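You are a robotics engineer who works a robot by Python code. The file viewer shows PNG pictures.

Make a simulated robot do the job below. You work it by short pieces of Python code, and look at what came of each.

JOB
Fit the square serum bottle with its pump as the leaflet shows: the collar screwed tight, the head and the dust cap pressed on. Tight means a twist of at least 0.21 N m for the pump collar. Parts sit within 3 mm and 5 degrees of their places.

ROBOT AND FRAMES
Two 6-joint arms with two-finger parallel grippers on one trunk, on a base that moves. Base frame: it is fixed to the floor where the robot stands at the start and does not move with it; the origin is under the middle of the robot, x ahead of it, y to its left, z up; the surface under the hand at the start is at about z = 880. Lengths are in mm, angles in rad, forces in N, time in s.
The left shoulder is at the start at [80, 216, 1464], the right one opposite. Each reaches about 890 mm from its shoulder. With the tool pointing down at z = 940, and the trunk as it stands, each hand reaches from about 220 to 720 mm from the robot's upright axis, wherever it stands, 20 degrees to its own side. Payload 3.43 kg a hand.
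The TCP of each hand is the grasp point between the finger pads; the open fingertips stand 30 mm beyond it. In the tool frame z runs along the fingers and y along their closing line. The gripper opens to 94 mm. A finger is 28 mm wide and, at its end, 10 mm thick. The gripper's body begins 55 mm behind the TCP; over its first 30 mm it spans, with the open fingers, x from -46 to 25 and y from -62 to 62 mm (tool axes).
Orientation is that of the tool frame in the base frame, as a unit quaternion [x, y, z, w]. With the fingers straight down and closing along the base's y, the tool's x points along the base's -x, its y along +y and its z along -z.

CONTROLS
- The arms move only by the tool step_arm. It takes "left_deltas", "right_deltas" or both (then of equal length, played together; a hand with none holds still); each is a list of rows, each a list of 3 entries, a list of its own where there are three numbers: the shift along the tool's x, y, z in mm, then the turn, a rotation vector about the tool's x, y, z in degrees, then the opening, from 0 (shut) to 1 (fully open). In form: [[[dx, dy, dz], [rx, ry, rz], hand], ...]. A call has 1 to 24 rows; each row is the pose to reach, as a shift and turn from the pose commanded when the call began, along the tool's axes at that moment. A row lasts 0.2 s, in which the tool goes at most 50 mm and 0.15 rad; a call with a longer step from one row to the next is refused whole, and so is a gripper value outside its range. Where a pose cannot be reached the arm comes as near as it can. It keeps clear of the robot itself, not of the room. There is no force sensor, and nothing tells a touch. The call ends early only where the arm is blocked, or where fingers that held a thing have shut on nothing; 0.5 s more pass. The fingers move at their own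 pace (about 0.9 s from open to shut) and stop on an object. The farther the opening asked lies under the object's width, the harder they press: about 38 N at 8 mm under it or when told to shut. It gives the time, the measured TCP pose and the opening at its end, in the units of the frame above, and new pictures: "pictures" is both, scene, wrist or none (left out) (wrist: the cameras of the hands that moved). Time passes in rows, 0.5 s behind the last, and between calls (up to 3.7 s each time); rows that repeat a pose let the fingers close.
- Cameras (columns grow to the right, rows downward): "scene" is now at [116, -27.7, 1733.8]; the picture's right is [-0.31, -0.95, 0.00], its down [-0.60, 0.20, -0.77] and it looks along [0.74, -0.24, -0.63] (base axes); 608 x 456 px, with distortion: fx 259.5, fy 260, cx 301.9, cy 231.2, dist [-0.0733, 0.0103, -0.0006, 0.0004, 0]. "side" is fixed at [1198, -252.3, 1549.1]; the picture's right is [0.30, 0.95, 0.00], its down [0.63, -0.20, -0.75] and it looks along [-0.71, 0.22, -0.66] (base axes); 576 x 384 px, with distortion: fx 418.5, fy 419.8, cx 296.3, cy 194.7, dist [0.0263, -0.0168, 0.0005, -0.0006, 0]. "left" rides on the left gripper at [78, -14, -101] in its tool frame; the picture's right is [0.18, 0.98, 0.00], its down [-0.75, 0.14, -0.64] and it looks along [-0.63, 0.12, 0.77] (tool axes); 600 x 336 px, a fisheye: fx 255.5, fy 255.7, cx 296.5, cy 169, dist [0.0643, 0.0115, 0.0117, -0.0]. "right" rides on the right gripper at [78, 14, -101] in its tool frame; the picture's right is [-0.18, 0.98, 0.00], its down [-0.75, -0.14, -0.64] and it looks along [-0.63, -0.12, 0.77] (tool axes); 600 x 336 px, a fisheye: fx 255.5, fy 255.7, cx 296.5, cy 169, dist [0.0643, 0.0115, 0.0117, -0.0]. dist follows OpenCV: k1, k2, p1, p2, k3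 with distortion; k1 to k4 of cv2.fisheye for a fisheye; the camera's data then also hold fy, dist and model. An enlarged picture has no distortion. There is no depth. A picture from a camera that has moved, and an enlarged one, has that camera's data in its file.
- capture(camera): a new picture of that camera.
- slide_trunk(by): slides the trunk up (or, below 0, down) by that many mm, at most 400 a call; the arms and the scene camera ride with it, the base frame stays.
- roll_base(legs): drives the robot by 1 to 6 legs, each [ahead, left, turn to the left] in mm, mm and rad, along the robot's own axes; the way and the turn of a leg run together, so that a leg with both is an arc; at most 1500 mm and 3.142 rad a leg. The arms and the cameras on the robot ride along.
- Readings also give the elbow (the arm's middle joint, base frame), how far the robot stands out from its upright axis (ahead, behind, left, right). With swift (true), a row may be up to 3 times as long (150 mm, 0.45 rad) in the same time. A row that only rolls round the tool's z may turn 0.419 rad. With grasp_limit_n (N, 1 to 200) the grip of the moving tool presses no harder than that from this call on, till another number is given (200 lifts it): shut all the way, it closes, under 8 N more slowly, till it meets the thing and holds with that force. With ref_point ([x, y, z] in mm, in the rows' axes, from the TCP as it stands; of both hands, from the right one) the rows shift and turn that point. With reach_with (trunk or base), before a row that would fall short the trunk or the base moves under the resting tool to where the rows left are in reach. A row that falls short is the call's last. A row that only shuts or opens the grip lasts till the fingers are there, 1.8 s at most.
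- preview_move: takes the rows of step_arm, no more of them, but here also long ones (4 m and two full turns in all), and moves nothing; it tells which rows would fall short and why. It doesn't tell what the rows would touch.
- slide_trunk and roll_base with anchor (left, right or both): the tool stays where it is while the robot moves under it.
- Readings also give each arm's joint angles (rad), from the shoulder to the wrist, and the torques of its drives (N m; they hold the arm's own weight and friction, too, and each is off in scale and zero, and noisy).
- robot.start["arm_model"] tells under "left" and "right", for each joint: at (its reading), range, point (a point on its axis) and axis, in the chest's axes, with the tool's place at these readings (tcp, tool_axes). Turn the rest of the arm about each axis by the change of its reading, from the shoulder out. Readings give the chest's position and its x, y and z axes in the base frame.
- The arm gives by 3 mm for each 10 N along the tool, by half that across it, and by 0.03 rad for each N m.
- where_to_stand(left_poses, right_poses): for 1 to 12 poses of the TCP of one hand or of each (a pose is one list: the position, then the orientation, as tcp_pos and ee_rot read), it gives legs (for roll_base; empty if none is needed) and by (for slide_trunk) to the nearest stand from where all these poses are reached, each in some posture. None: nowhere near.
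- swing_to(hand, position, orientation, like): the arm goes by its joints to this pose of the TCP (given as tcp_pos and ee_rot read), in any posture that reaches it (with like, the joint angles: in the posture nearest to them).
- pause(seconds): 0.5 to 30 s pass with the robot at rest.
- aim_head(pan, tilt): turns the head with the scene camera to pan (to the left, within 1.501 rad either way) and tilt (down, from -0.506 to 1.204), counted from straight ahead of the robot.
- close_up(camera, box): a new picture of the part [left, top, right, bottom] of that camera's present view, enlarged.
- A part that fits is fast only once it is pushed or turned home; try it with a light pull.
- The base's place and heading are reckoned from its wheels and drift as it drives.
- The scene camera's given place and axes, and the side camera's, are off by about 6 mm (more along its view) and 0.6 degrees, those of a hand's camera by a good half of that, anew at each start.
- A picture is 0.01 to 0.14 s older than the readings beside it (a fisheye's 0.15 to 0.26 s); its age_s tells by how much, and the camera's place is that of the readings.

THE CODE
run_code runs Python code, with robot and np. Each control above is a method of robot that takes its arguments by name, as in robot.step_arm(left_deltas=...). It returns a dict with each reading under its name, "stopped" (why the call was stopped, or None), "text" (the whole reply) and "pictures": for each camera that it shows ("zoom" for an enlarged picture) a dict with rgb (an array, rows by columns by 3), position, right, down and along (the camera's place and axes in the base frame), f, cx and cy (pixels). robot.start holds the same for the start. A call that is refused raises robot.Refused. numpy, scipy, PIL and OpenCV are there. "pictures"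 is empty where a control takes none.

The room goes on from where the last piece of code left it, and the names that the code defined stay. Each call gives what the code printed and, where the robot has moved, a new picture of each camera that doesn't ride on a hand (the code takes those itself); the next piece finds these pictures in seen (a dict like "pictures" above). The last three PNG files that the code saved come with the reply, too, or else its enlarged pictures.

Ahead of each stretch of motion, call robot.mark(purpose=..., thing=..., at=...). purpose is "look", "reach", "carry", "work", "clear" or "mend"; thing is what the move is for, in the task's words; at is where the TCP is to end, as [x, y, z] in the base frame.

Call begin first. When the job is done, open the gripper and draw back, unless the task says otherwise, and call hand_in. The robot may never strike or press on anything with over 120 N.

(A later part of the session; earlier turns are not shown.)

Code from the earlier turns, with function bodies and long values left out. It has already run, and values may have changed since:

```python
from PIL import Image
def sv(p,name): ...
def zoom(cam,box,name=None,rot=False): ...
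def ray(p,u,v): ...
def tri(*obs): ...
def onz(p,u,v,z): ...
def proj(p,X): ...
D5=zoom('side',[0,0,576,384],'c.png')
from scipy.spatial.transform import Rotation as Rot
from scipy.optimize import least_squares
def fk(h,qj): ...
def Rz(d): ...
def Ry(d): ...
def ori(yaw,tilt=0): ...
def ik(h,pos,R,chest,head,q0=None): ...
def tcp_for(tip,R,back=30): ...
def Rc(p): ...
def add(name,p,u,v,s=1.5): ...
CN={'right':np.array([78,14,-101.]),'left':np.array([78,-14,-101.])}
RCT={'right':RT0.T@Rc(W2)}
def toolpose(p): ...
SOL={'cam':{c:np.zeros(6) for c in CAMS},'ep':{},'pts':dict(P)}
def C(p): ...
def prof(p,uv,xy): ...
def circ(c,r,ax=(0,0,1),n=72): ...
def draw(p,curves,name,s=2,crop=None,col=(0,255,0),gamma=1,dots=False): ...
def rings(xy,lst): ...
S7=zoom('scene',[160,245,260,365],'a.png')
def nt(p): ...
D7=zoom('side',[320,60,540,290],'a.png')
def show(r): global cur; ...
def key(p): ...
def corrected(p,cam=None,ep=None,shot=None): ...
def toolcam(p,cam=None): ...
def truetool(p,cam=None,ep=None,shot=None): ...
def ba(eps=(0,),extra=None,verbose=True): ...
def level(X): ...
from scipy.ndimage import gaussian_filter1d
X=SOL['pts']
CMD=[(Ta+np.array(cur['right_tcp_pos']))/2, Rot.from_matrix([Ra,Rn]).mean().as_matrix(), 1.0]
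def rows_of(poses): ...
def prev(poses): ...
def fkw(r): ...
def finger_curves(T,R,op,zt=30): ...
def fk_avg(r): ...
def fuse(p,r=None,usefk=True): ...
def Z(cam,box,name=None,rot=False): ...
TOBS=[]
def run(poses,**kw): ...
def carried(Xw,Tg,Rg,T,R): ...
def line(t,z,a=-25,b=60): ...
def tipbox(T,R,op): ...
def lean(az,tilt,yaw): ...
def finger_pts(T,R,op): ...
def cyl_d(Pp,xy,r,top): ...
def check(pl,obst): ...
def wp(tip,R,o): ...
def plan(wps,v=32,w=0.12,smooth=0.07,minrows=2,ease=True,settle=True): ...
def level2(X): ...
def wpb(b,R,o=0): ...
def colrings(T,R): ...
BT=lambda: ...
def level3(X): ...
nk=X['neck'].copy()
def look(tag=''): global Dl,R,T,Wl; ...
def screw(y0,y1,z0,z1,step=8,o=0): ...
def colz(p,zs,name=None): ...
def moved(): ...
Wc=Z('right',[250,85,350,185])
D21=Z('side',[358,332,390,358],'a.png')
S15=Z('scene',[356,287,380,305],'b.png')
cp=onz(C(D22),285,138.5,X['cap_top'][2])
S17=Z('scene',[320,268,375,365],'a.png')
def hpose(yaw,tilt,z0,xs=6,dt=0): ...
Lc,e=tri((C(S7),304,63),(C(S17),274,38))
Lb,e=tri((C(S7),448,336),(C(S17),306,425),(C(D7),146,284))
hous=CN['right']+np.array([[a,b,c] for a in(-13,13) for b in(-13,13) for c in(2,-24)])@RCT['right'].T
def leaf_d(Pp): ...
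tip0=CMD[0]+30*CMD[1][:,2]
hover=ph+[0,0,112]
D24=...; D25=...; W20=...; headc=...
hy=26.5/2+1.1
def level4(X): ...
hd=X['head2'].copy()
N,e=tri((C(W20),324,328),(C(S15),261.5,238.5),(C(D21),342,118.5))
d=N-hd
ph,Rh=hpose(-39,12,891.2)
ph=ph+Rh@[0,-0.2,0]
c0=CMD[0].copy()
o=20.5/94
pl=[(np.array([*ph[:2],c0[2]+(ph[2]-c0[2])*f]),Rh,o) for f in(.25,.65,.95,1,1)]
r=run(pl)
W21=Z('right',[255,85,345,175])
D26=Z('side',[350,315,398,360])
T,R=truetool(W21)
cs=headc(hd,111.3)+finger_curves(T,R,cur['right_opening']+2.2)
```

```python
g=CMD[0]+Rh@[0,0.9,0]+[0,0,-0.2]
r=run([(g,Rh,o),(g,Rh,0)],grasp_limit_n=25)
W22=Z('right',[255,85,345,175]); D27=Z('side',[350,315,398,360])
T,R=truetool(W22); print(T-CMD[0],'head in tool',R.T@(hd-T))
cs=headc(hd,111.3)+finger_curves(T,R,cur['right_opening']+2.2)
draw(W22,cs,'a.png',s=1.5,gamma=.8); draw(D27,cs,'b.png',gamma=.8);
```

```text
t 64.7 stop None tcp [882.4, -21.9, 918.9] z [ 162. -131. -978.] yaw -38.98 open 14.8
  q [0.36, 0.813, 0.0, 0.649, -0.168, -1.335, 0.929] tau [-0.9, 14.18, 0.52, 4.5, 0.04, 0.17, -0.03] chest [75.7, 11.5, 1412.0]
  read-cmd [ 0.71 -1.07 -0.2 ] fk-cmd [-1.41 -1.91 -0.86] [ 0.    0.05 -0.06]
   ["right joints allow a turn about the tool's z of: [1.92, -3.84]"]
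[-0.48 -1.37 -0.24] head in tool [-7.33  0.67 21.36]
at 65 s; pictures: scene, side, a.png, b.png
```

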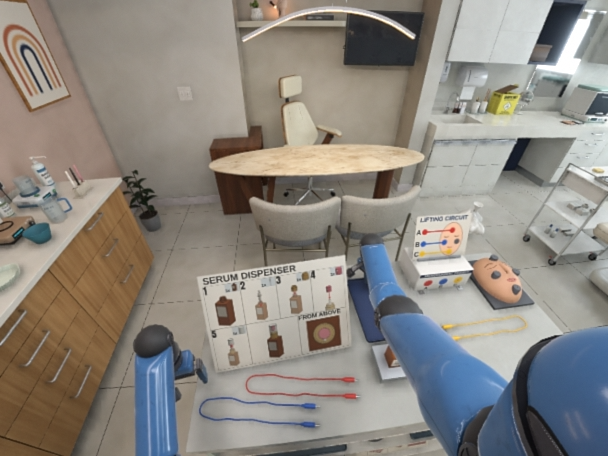

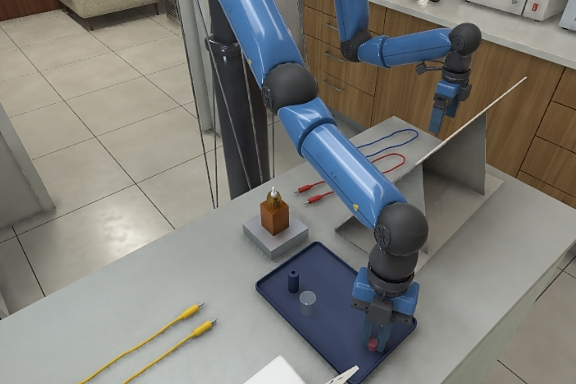

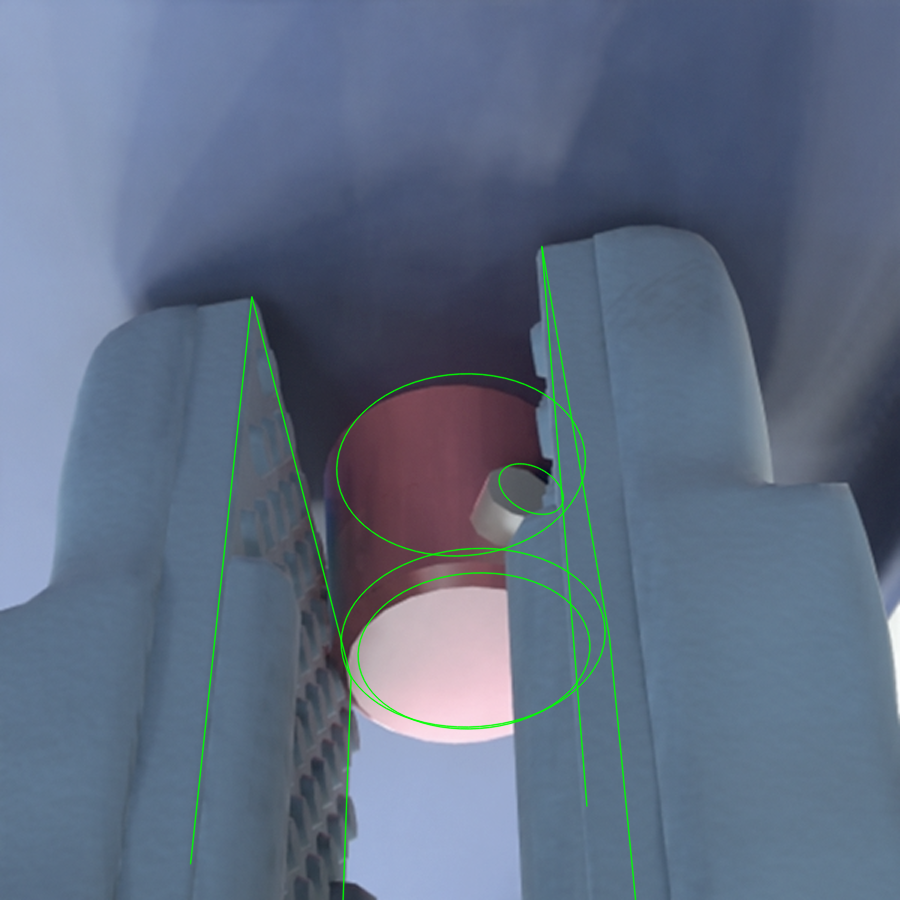

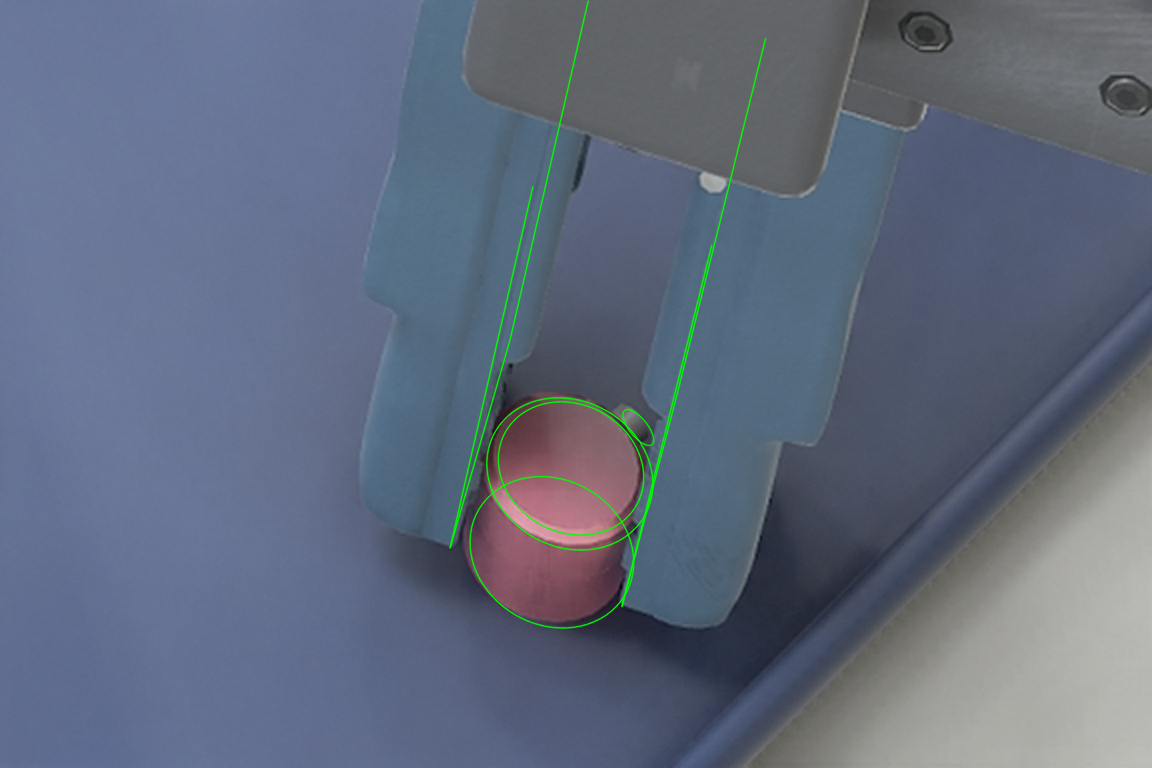

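```python
Tg,Rg=truetool(W22)
robot.mark(purpose='carry',thing='pump head',at=[584.,-123.,1043.])
r=show(robot.slide_trunk(by=95)); CMD[0]=CMD[0]+[0,0,95]
W23=Z('right',[270,110,330,170],'a.png')
T,R=truetool(W23); print(T-CMD[0])
hnow=carried(hd,Tg,Rg,T,R); uv=proj(C(D5),hnow); print(uv)
D28=Z('side',[uv[0]-22,uv[1]-22,uv[0]+22,uv[1]+14],'b.png')
```

```text
t 66.5 stop None tcp [881.1, -21.9, 1013.2] z [ 163. -129. -978.] yaw -38.86 open 14.8
  q [0.36, 0.812, 0.0, 0.653, -0.168, -1.335, 0.929] tau [-1.12, 15.03, 0.52, 4.54, 0.0, 0.19, -0.07] chest [77.1, 12.0, 1506.7]
[-0.79 -1.36 -0.48]
[380.74 309.97]
at 66 s; pictures: scene, side, a.png, b.png
```

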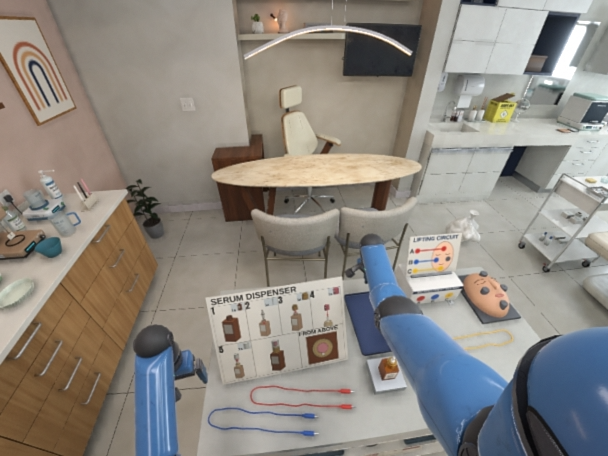

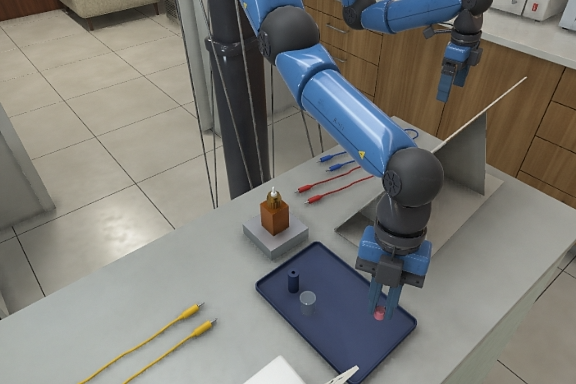

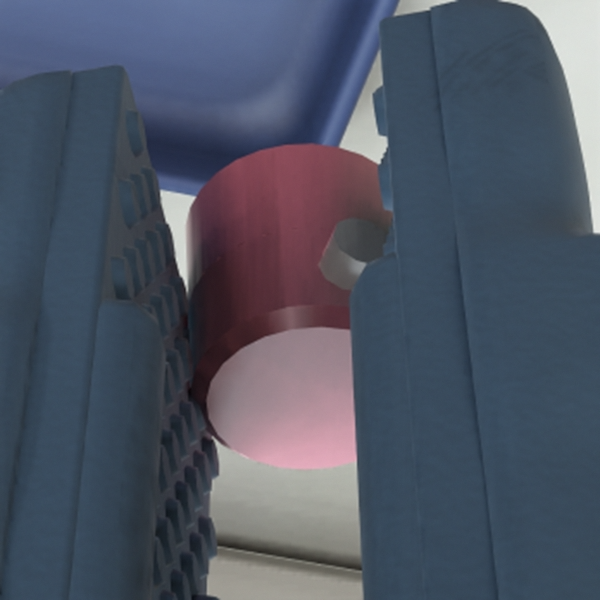

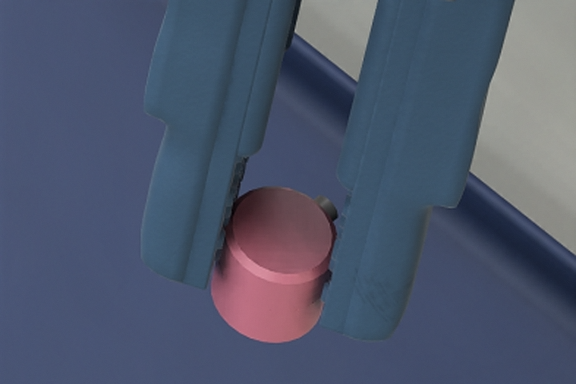

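```python
from scipy.ndimage import map_coordinates, gaussian_filter
def edgepts(p,cam,curve,vis,rng=6):
    im=gaussian_filter(np.sqrt(p['rgb'].astype(float)),(1,1,0)); uv=proj(cam,curve); tg=np.gradient(uv,axis=0); nr=np.c_[tg[:,1],-tg[:,0]]; nr/=np.linalg.norm(nr,axis=1)[:,None]
    s=np.arange(-rng,rng+.01,.25); out=[]
    for a,n in zip(uv,nr):
        if not vis(*a): continue
        q_=a+s[:,None]*n; pr=np.stack([map_coordinates(im[...,k],[q_[:,1],q_[:,0]],order=1) for k in range(3)],1)
        g=gaussian_filter1d(np.linalg.norm(np.gradient(pr,axis=0),axis=1),2); k=g.argmax()
        if 0<k<len(s)-1: out.append(q_[k])
    return np.array(out)
def cdist(cam,curve,E):
    uv=proj(cam,curve); d=E[:,None]-uv[None]; k=np.linalg.norm(d,axis=2).argmin(1); tg=np.gradient(uv,axis=0)[k]; tg/=np.linalg.norm(tg,axis=1)[:,None]; d=d[np.arange(len(E)),k]
    return d[:,0]*tg[:,1]-d[:,1]*tg[:,0]
def fitrev(c0,u0,specs,rngs=(9,5,3)):
    """specs: (picture, cam, radius, depth below the top, visible(u,v))"""
    u0=np.array(u0,float); a=np.cross([0,1,0],u0); a/=np.linalg.norm(a); b=np.cross(u0,a)
    x=np.r_[c0,0,0]
    def ax(x): u=u0+x[3]*a+x[4]*b; return u/np.linalg.norm(u)
    for rg in rngs:
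        Es=[edgepts(p,cam,circ(x[:3]-d*ax(x),r_,ax(x),120),vis,rg) for p,cam,r_,d,vis in specs]
        f=lambda x: np.concatenate([cdist(cam,circ(x[:3]-d*ax(x),r_,ax(x),360),E) for (p,cam,r_,d,vis),E in zip(specs,Es) if len(E)])
        s=least_squares(f,x,loss='soft_l1',f_scale=.7); x=s.x
    print('fit n',[len(E) for E in Es],'rms px',np.sqrt((s.fun**2).mean()))
    return x[:3],ax(x)
# reference: the head standing on the tray
c_,u_=fitrev(hd,[0,0,1],[(W20,C(W20),7,0,lambda u,v:True),(W20,C(W20),8,16,lambda u,v:v<325),(D21,C(D21),7,0,lambda u,v:v>125),(D21,C(D21),8,16,lambda u,v:v>240)],rngs=(5,3))
print('ref',c_,np.degrees(u_[:2]))
c0=tri((C(W23),312,398),(C(D28),281,231))[0]
c1,u1=fitrev(c0,[0,0,1],[(W23,C(W23),7,0,lambda u,v:u<345),(W23,C(W23),8,16,lambda u,v:v<225 and u<372),(D28,C(D28),7,0,lambda u,v:v>215),(D28,C(D28),8,16,lambda u,v:v>305)])
print(c1,np.degrees(u1[:2]),'in tool',R.T@(c1-T),R.T@u1,np.degrees(np.arcsin((R.T@u1)[:2])))
def align(u): 
    v=np.cross([0,0,1],u); return Rot.from_rotvec(v/np.linalg.norm(v)*np.arcsin(np.linalg.norm(v))).as_matrix()
def headc(c,az,R=np.eye(3)):
    c=np.array(c); a=R@Rz(az)[:,0]; u=R[:,2]
    return [circ(c,7,u),circ(c-u,8,u),circ(c-16*u,8,u),circ(c-4.3*u+10.4*a,1.7,a),circ(c-4.3*u+7.8*a,2.2,a)]
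i1=draw(W23,headc(c1,111.4,align(u1)),None,s=2,gamma=.7,crop=[150,110,450,490])
i0=draw(W20,headc(c_,111.4),None,s=3.3,gamma=.7,crop=[200,260,385,495]); Image.fromarray(np.hstack([i0[:760],i1[:760]])).save('a.png')
draw(D28,headc(c1,111.4,align(u1)),'b.png',s=4,crop=[180,160,380,360])
S18=Z('scene',[374,348,406,378],'c.png'); D29=Z('side',[252,180,296,215])
```

```text
fit n [108, 56, 78, 51] rms px 0.5437502868899177
ref [890.6  -29.04 899.66] [ 0.16 -0.07]
fit n [70, 40, 71, 51] rms px 0.614468668367667
[890.19 -29.79 994.86] [0.37 0.21] in tool [-7.82 -0.1  20.85] [-0.21  0.01 -0.98] [-12.22   0.47]
at 66 s; pictures: a.png, b.png, c.png
```

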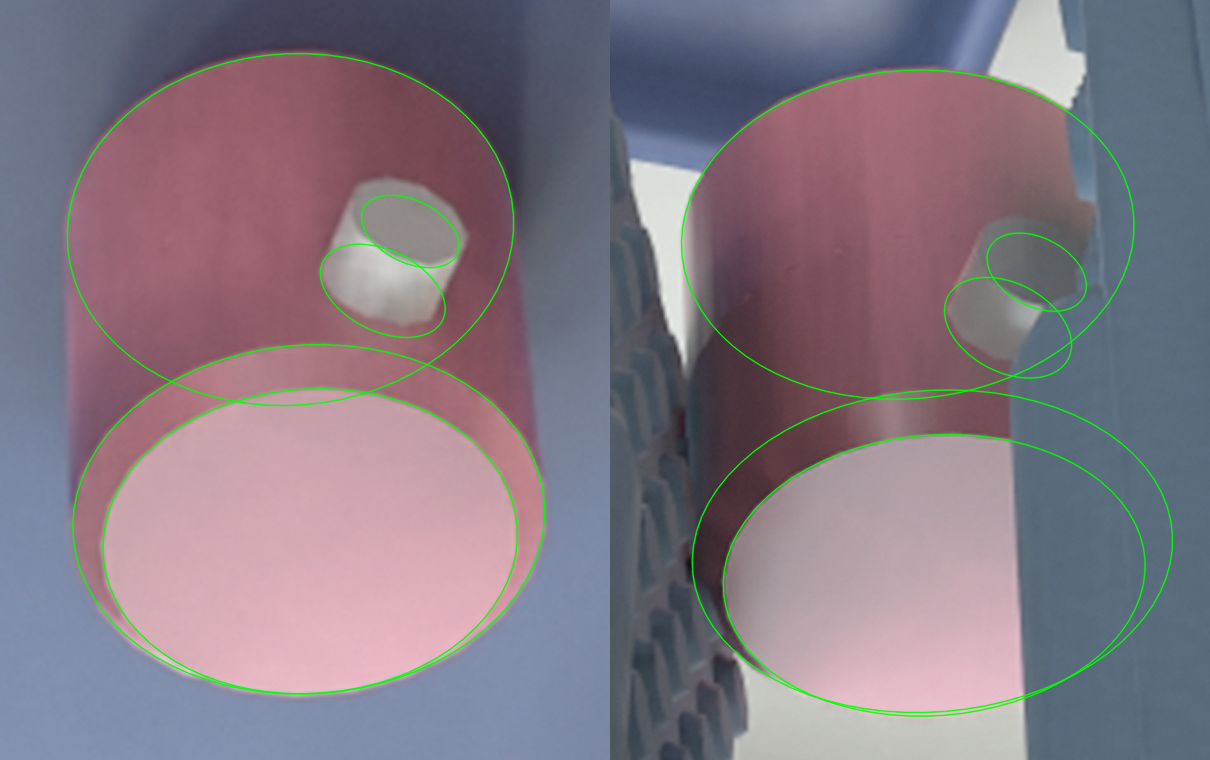

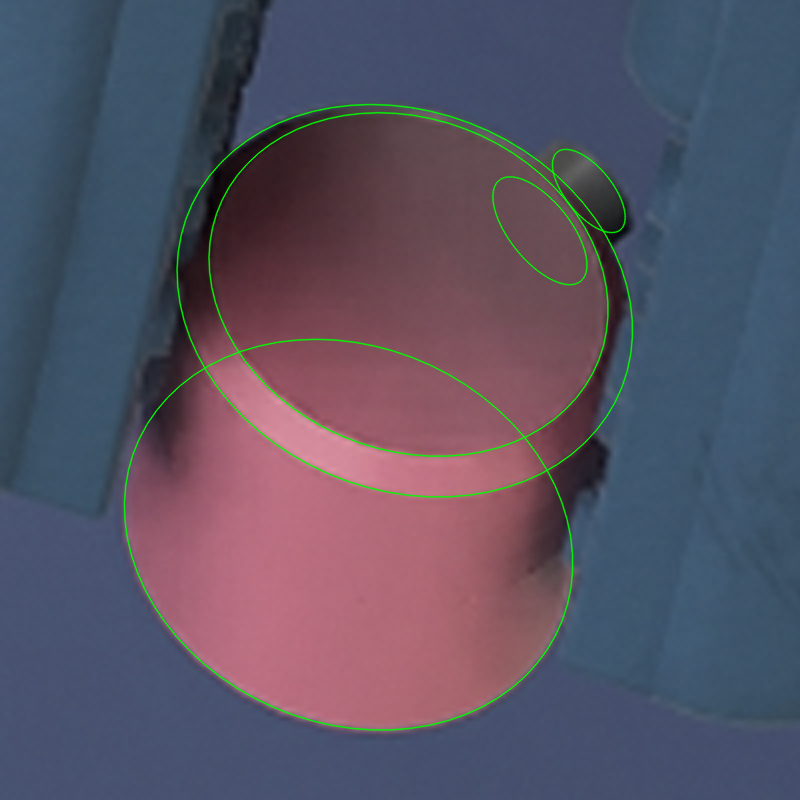

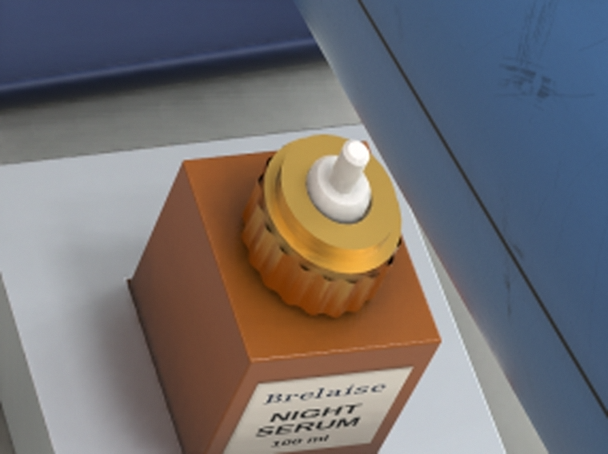

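```python
htop=R.T@(c1-T); hu=R.T@np.array([0,0,1.]); hu=(hu+R.T@u1)/2; hu/=np.linalg.norm(hu); hn=R.T@Rz(111.2)[:,0]
zb=X['bt_front'][2]
Bs={k:onz(C(S18),*uv,zb) for k,uv in dict(bt_left=(184,159.5),bt_front=(249.5,362),bt_right=(441,341)).items()}
Bd={k:onz(C(D25),*uv,zb) for k,uv in dict(bt_left=(450,280),bt_right=(133,259),bt_back=(270,383)).items()}
for B in (Bs,Bd):
    print({k:v-X[k] for k,v in B.items()}); d=B['bt_left']-B['bt_right']; print('heading',np.degrees(np.arctan2(d[1],d[0]))-45)
d=X['bt_left']-X['bt_right']; print('was',np.degrees(np.arctan2(d[1],d[0]))-45)
print(tri((C(S18),355.5,151),(C(D25),281.5,79)),X['stem'])
stem=onz(C(D25),281.5,79,X['stem'][2]); print(stem)
Rhead=np.array([hn-hu*(hn@hu),np.cross(hu,hn),hu]).T; Rhead/=np.linalg.norm(Rhead,axis=0)
Rb=Rz(200.7)@Rhead.T; print(Rb[:,2],np.degrees(np.arctan2(Rb[1,1],Rb[0,1]))-90)
hbot=htop-16*hu
def wph(b,R,o=0): return (np.array(b)-R@hbot,R,o)
CMD[0]=CMD[0]+[-0.4,-0.7,-0.2]
pl=plan([wph([760,-85,1025],ori(0,12)),wph([stem[0]+12,stem[1]+2,1033],Rz(-3)@Rb),wph([*stem[:2],1024],Rb)],v=28,w=0.125,smooth=.03)
for p,R_,o_ in pl: print(p+R_@hbot,round(leaf_d(hous@R_.T+p)))
prev(pl)
```

```text
{'bt_left': array([ 0.52,  0.36, -0.09]), 'bt_front': array([-0.4 ,  1.07,  0.  ]), 'bt_right': array([-0.33,  0.88, -0.03])}
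heading 21.081931228046955
{'bt_left': array([ 0.36, -0.05, -0.09]), 'bt_right': array([-0.34,  0.23, -0.03]), 'bt_back': array([ 0.62, -0.18, -0.12])}
heading 21.308267524872775
was 22.043373459803092
(array([ 591.09, -113.78, 1018.39]), [0.5, 0.5]) [ 591.06 -114.17 1018.95]
[ 591.54 -114.44 1018.95]
[ 0.13  0.17 -0.98] 50.535530637220745
[882.34 -32.79 982.04] 43
[863.98 -40.87 988.58] 33
[841.42 -50.66 996.58] 41
[ 818.7   -60.38 1004.58] 70
[ 795.83  -70.05 1012.58] 99
[ 772.8   -79.6  1020.48] 131
[ 750.1   -86.57 1025.34] 161
[ 727.8   -90.55 1026.68] 187
[ 705.36  -94.41 1027.83] 212
[ 682.74  -98.31 1028.99] 235
[ 659.97 -102.29 1030.15] 257
[ 637.04 -106.35 1031.31] 279
[ 613.99 -110.5  1032.03] 299
[ 597.56 -113.39 1027.52] 310
[ 592.02 -114.36 1024.29] 313
[ 591.54 -114.44 1024.  ] 313
16 rows: every row is in reach
at 66 s; pictures: scene, side
```

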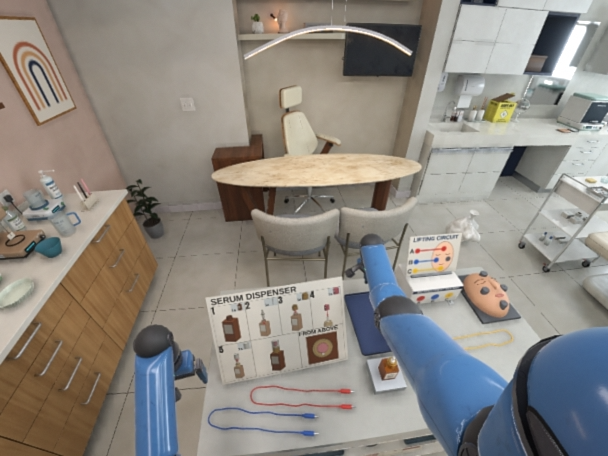

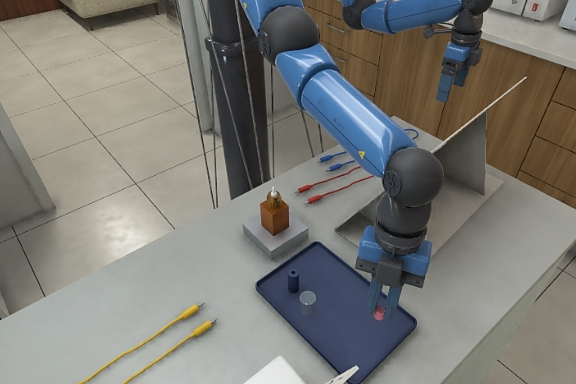

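```python
Rb=Rz(201.2)@Rhead.T
stem=np.array([591.3,-114.35,1018.8])
pl=plan([wph([760,-85,1025],ori(0,12)),wph([stem[0]+12,stem[1]+2,1033],Rz(-3)@Rb),wph([*stem[:2],1024.5],Rb)],v=28,w=0.125,smooth=.03)
r=run(pl)
W24=Z('right',[262,95,337,170]); D30=Z('side',[252,172,296,208]); S19=Z('scene',[378,345,410,375])
T,R=truetool(W24); print(T-CMD[0],T+R@hbot-stem)
def headnow(T,R): return headc(T+R@htop,0,R@Rhead)
cs=headnow(T,R)+rings(stem,[(1.8,stem[2]),(2.6,stem[2]-1),(12,1000.6)])+finger_curves(T,R,17)
draw(W24,cs,'a.png',s=1.8,gamma=.8); draw(D30,cs,'b.png',gamma=.8); draw(S19,cs,'c.png',gamma=.8);
```

```text
t 69.8 stop None tcp [583.4, -124.4, 1057.5] z [ 135.  165. -977.] yaw 50.86 open 14.8
  q [0.689, -0.106, 0.0, 2.164, 0.192, -1.934, -0.92] tau [-1.01, 3.18, 0.49, 4.62, 0.19, 0.22, 0.06] chest [76.9, 11.9, 1506.7]
  read-cmd [-0.33 -0.7  -1.74] fk-cmd [-0.18 -1.2  -0.58] [-0.1  -0.34 -0.11]
   ["right joints allow a turn about the tool's z of: [3.84, -2.094]"]
[-0.34 -1.07 -0.89] [-0.12 -1.14  4.84]
at 70 s; pictures: scene, side, a.png, b.png, c.png
```

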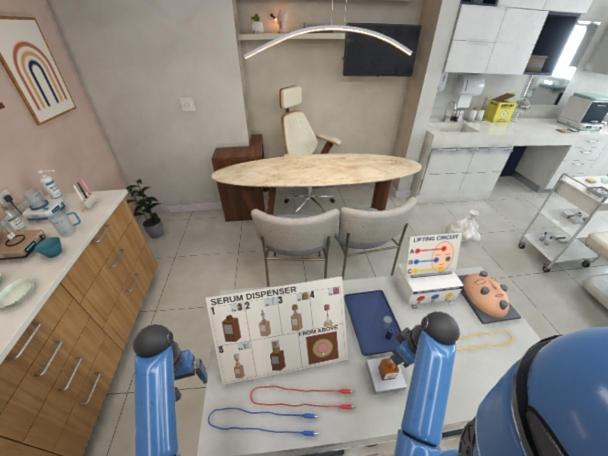

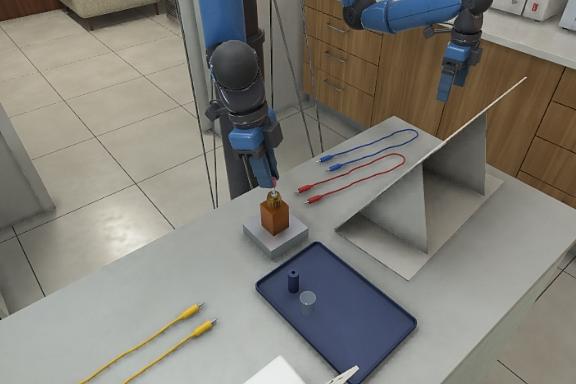

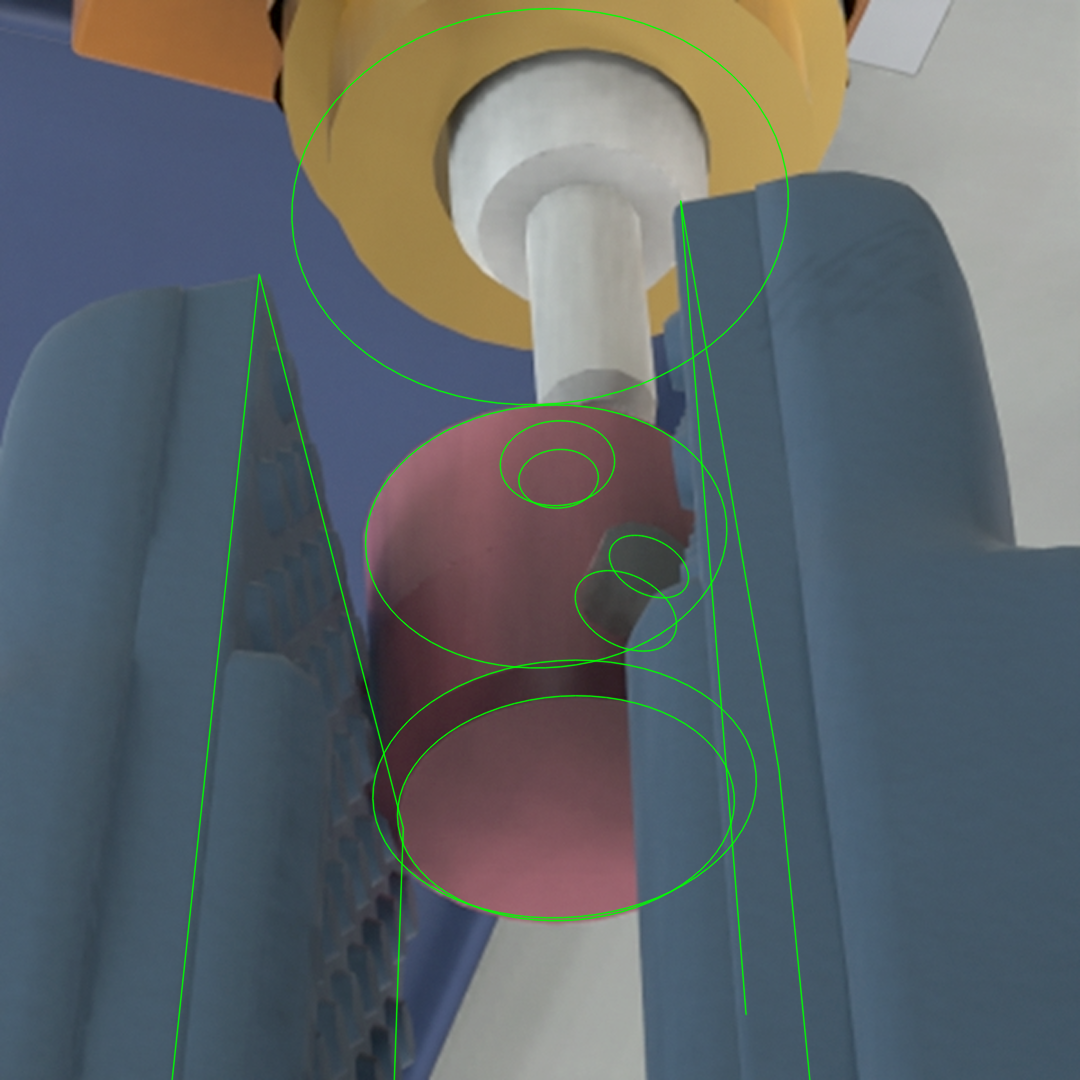

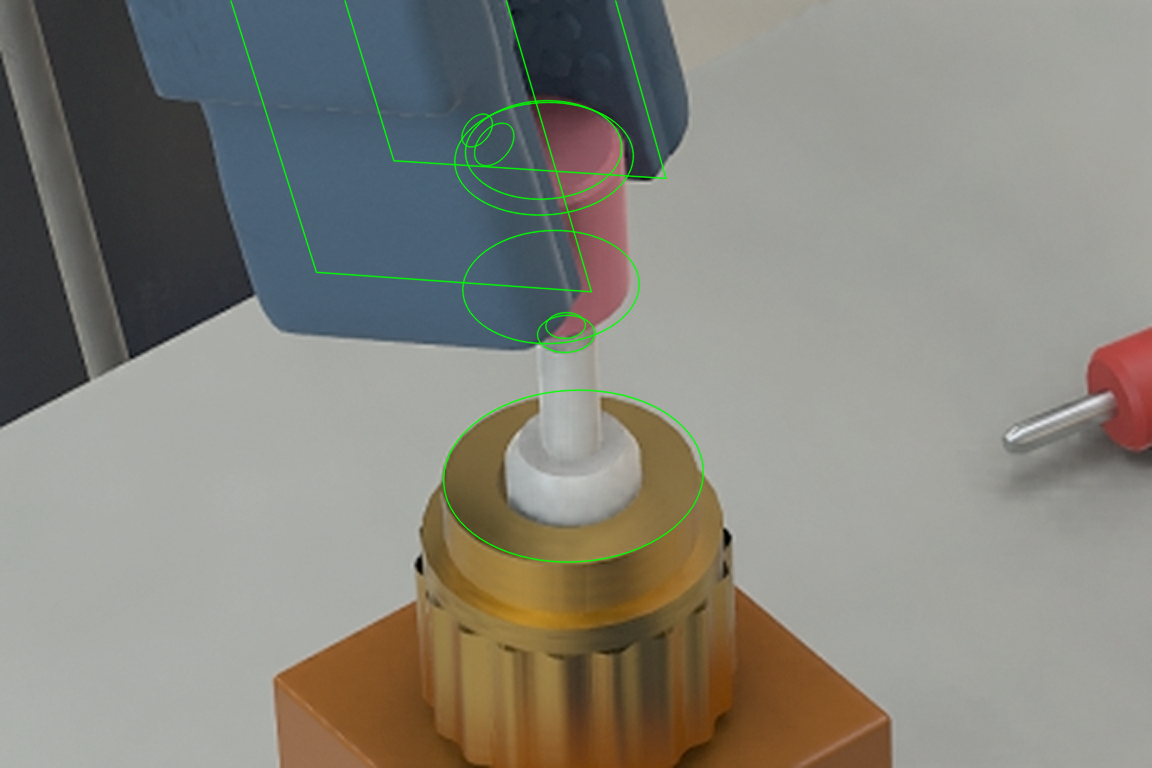

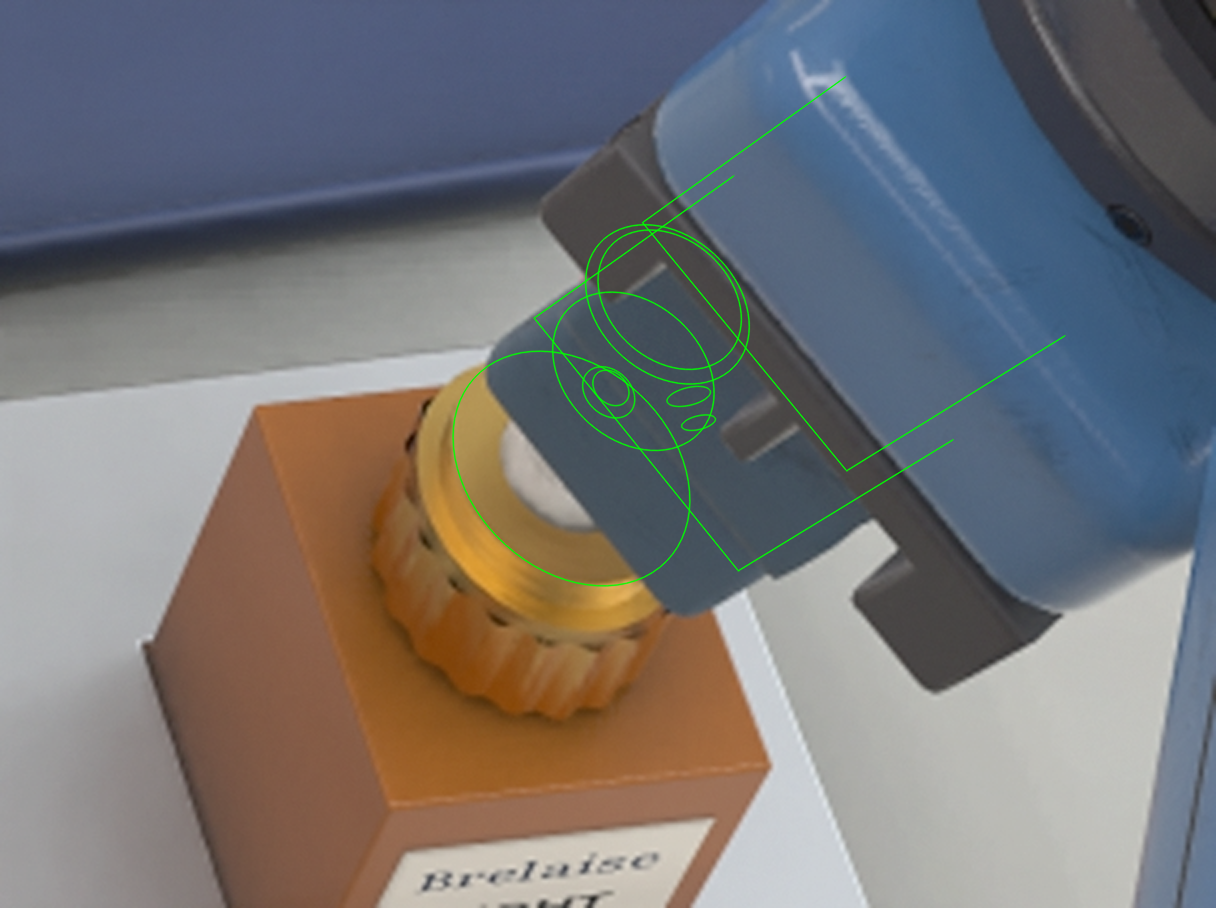

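```python
c0=CMD[0].copy()
r=run([(c0+[0.1,1.6,-1.8],Rb,0),(c0+[0.1,1.7,-2.2],Rb,0),(c0+[0.1,1.7,-2.3],Rb,0)],grasp_limit_n=200)
def lookh():
    global W24,D30,T,R
    W24=Z('right',[262,95,337,170]); D30=Z('side',[256,176,292,206])
    T,R=truetool(W24); print(T-CMD[0],T+R@hbot-stem)
    cs=headnow(T,R)+rings(stem,[(1.8,stem[2]),(2.6,stem[2]-1),(4.9,1005.6),(2.6,1005.6),(12,1000.6)])+finger_curves(T,R,cur['right_opening']+2.2)
    draw(W24,cs,'a.png',s=1.8,gamma=.8); draw(D30,cs,'b.png',gamma=.8)
lookh()
```

```text
t 70.7 stop None tcp [583.2, -122.9, 1056.3] z [ 135.  165. -977.] yaw 50.86 open 14.4
  q [0.682, -0.11, 0.0, 2.161, 0.19, -1.927, -0.915] tau [-1.23, 3.53, 0.74, 4.4, 0.23, 0.24, 0.1] chest [76.9, 11.8, 1506.8]
  read-cmd [-0.63 -0.9  -0.64] fk-cmd [-0.92 -0.84 -0.41] [-0.12 -0.28 -0.11]
   ["right joints allow a turn about the tool's z of: [3.84, -2.094]"]
[-0.64 -1.06 -0.51] [-0.33  0.55  2.91]
at 71 s; pictures: scene, side, a.png, b.png
```

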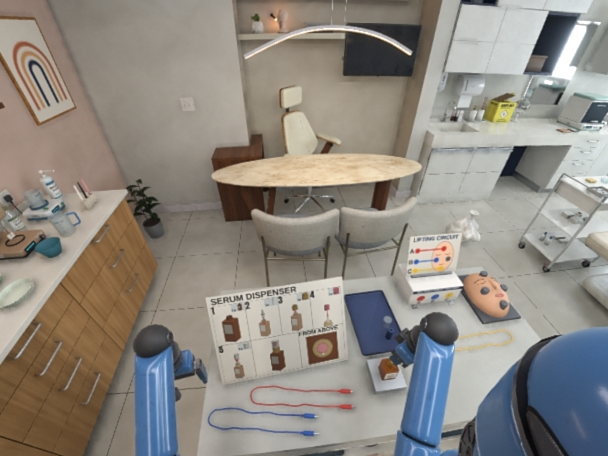

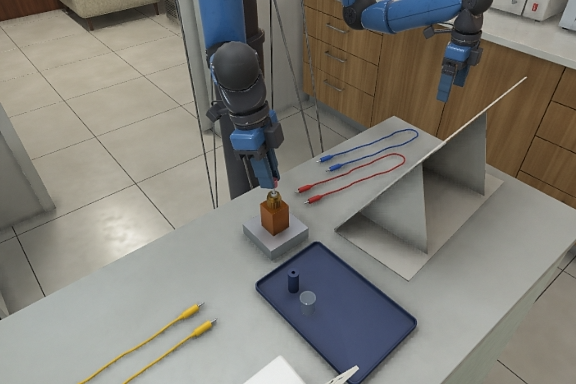

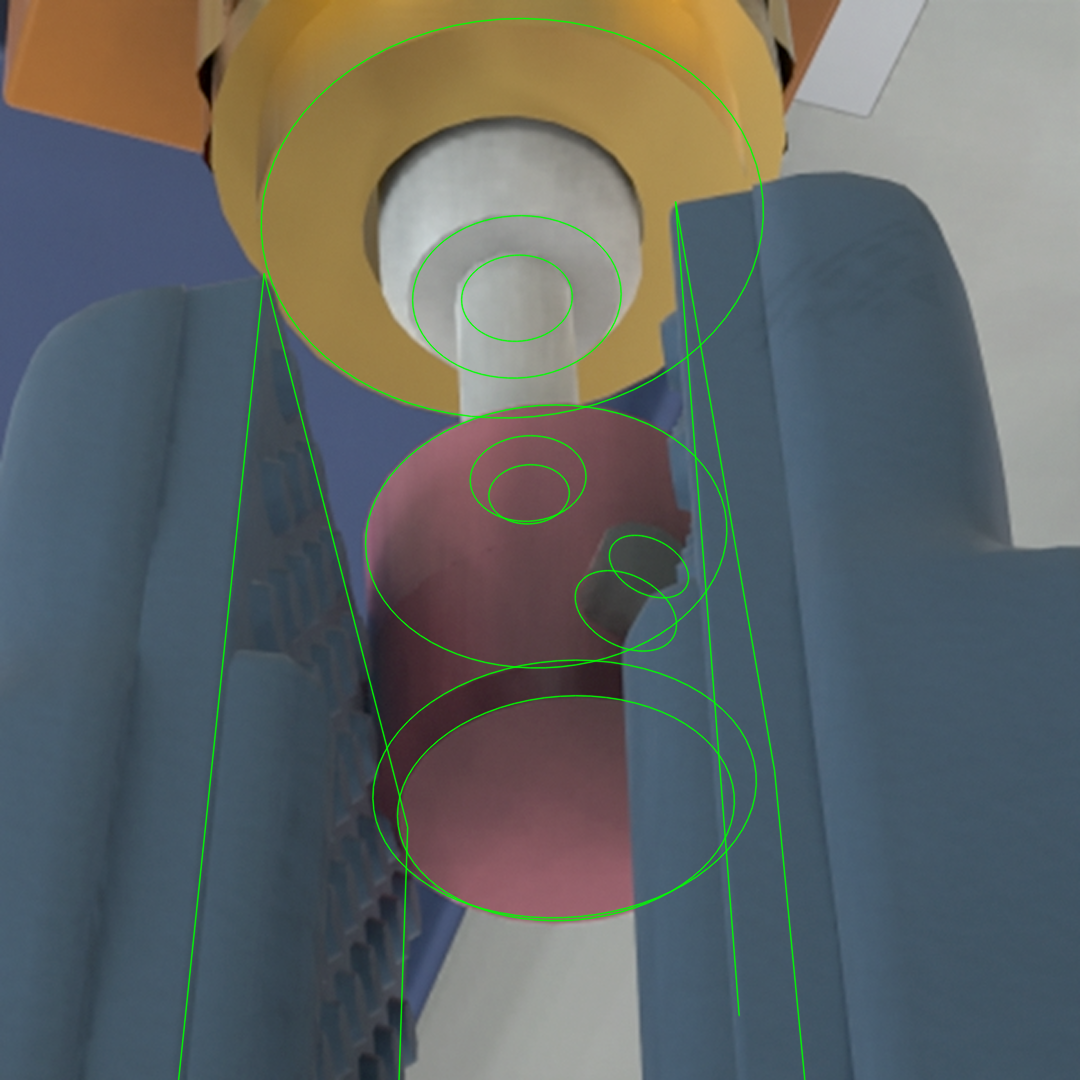

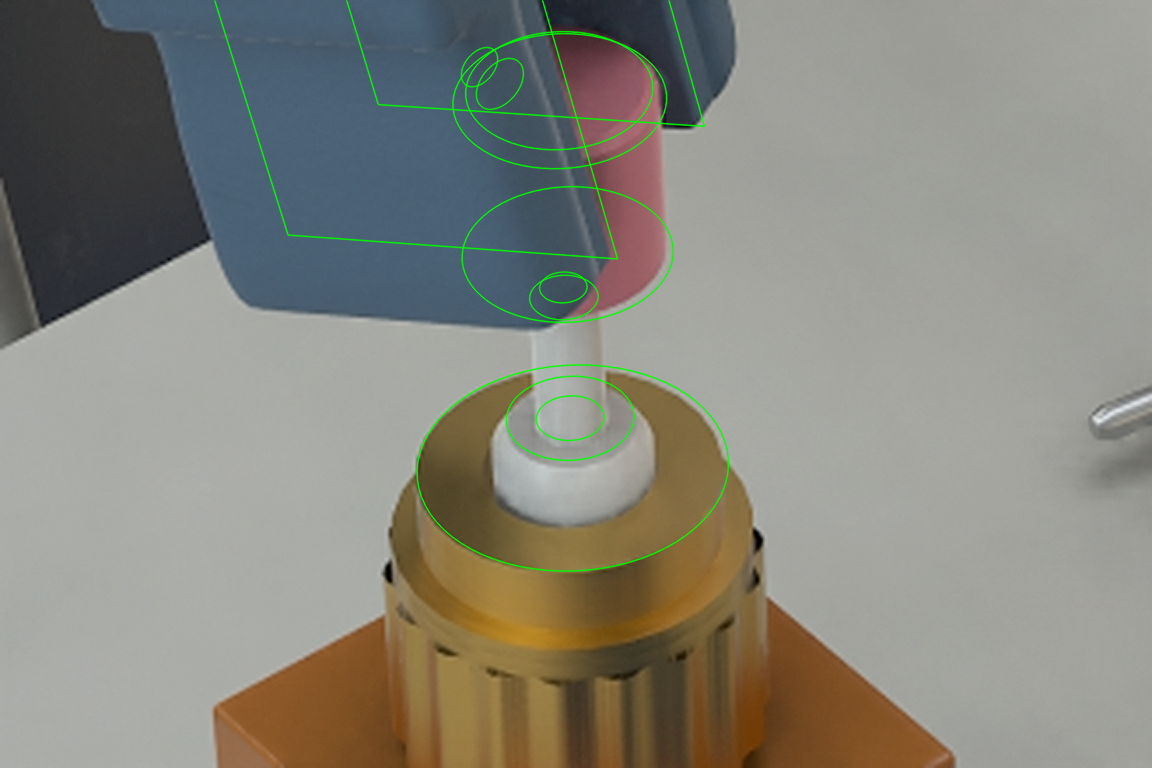

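```python
robot.mark(purpose='work',thing='pump head',at=[584.,-123.,1043.])
c0=CMD[0]+[0.6,-0.25,0]
r=run([(c0+[0,0,-d],Rb,0) for d in (0.8,3,6,9,11)])
if fk_avg(r)[0][2]-CMD[0][2]<3:
    r=run([(c0+[0,0,-d],Rb,0) for d in (14,17,19,19)])
lookh()
```

```text
t 72.1 stop None tcp [583.7, -122.2, 1048.8] z [ 141.  166. -976.] yaw 50.99 open 14.4
  q [0.681, -0.119, 0.0, 2.142, 0.188, -1.894, -0.92] tau [-1.8, 1.62, 0.32, 2.28, 0.22, -0.1, -0.03] chest [76.5, 11.1, 1507.5]
  read-cmd [-0.73  0.05  2.86] fk-cmd [-0.62 -0.32  2.38] [-0.13 -0.58 -0.14]
   ["right joints allow a turn about the tool's z of: [3.84, -2.094]"]
t 72.9 stop None tcp [583.8, -123.5, 1044.3] z [ 148.  165. -975.] yaw 50.95 open 14.4
  q [0.682, -0.126, 0.0, 2.133, 0.19, -1.871, -0.923] tau [-1.02, -1.28, 0.09, 0.38, 0.14, -0.42, -0.01] chest [74.9, 10.8, 1506.4]
  read-cmd [-0.63 -1.25  6.36] fk-cmd [-0.07 -0.06  5.87] [ 0.01 -1.01 -0.21]
   ["right joints allow a turn about the tool's z of: [3.84, -2.094]"]
[-0.4  -0.35  5.82] [ 0.97  1.06 -9.63]
at 73 s; pictures: scene, side, a.png, b.png
```

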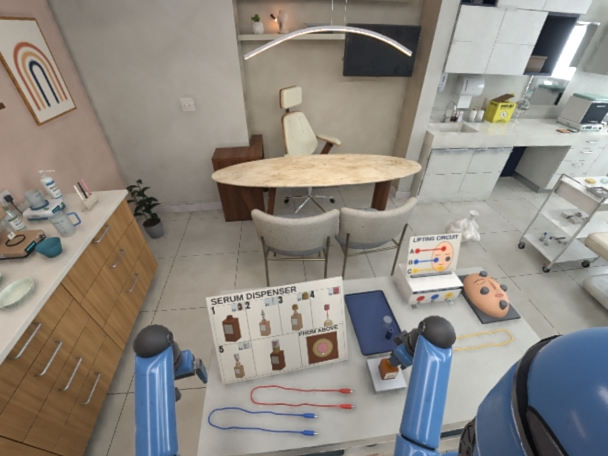

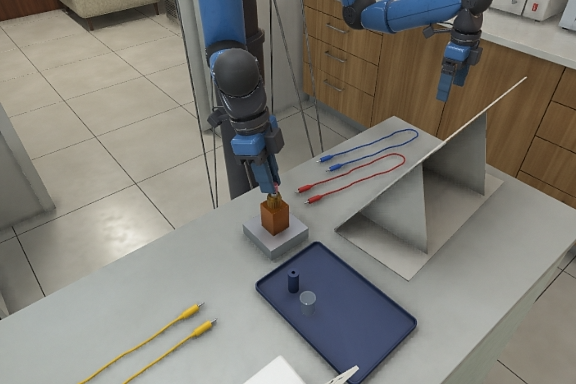

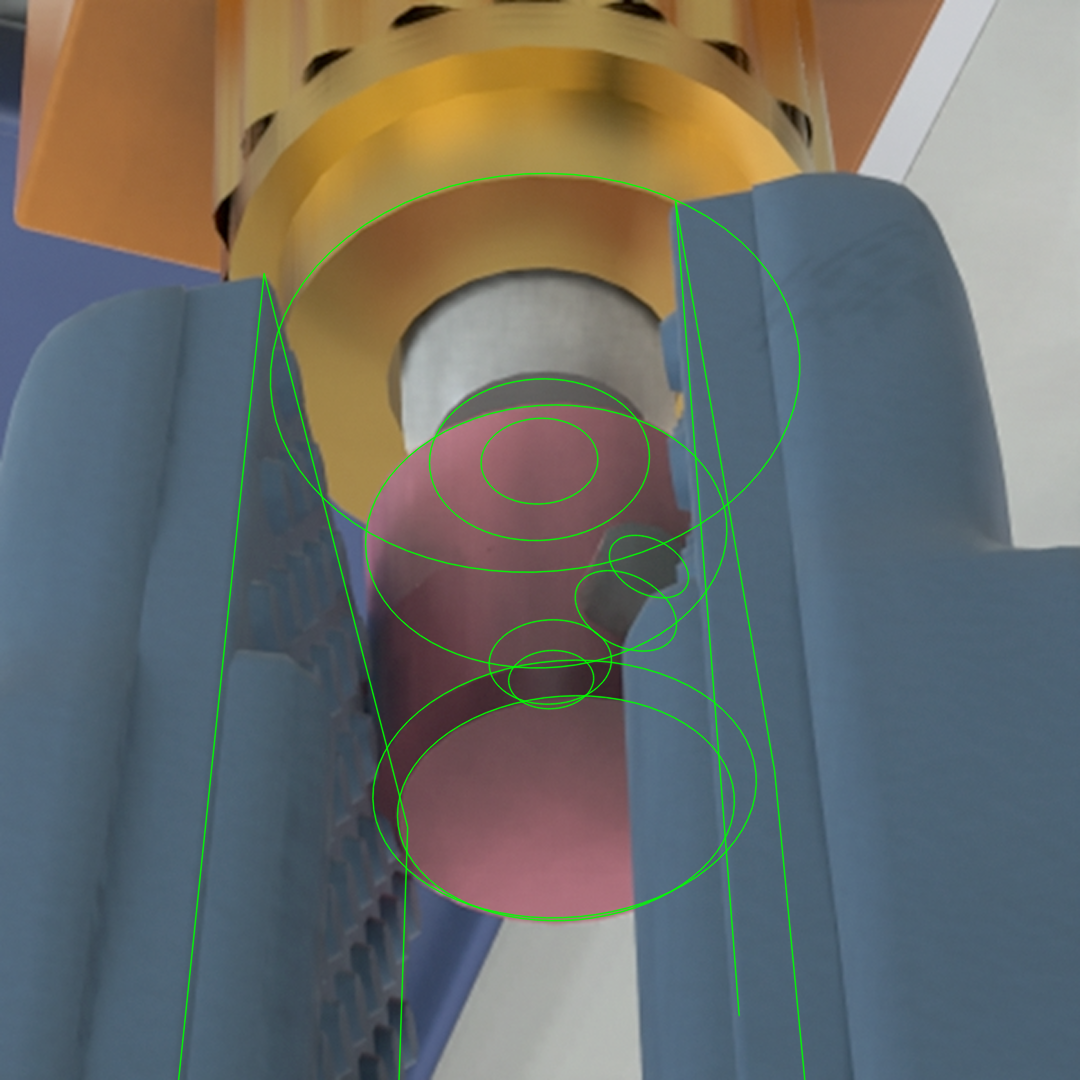

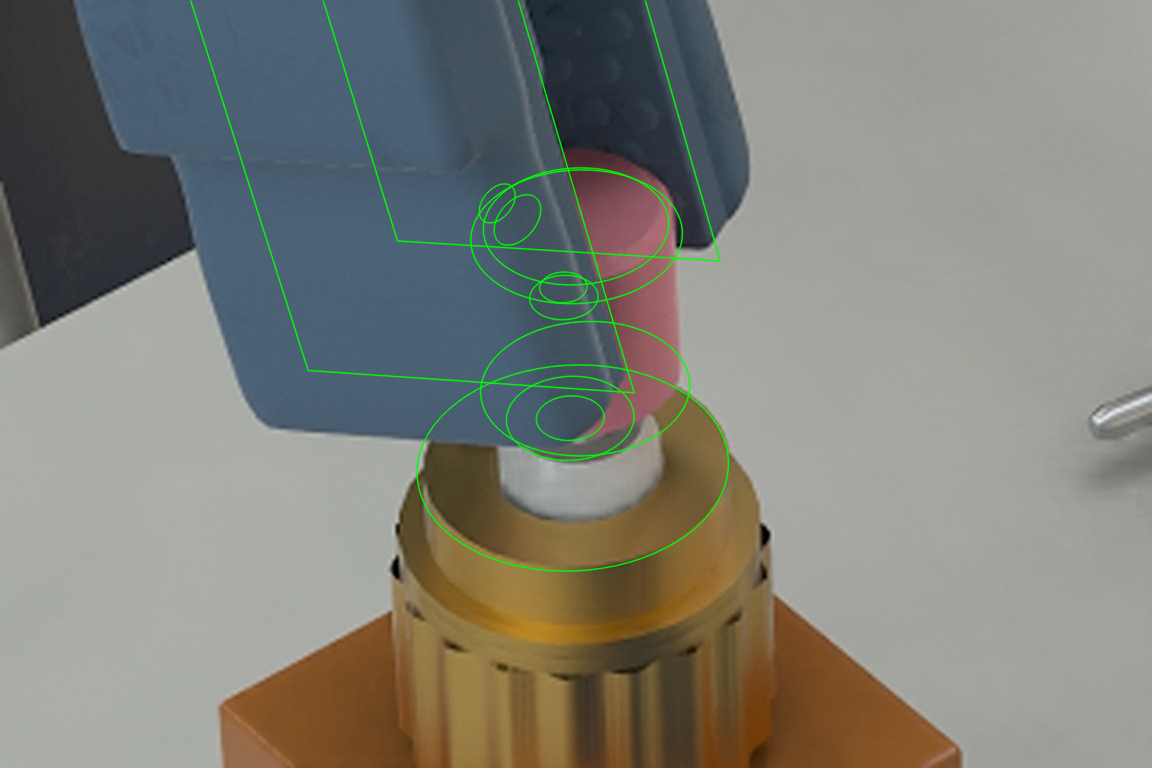

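```python
Wp1=W24
r=run([(c0+[-0.3,-0.4,-d],Rb,0) for d in (22,25,25)])
lookh()
Image.fromarray(np.hstack([Wp1['rgb'],W24['rgb']])).save('c.png')
```

```text
t 73.6 stop None tcp [583.6, -123.7, 1043.9] z [ 155.  169. -973.] yaw 50.97 open 14.4
  q [0.686, -0.129, 0.0, 2.131, 0.194, -1.859, -0.929] tau [-1.5, -4.48, -0.1, -2.36, -0.28, -0.73, -0.05] chest [73.4, 11.1, 1507.3]
  read-cmd [-0.53 -1.05 11.96] fk-cmd [ 1.01 -0.13 10.74] [ 0.19 -1.48 -0.12]
   ["right joints allow a turn about the tool's z of: [3.84, -1.92]"]
[ 0.12 -0.24 11.36] [  1.48   0.91 -10.  ]
at 74 s; pictures: scene, side, a.png, b.png, c.png
```

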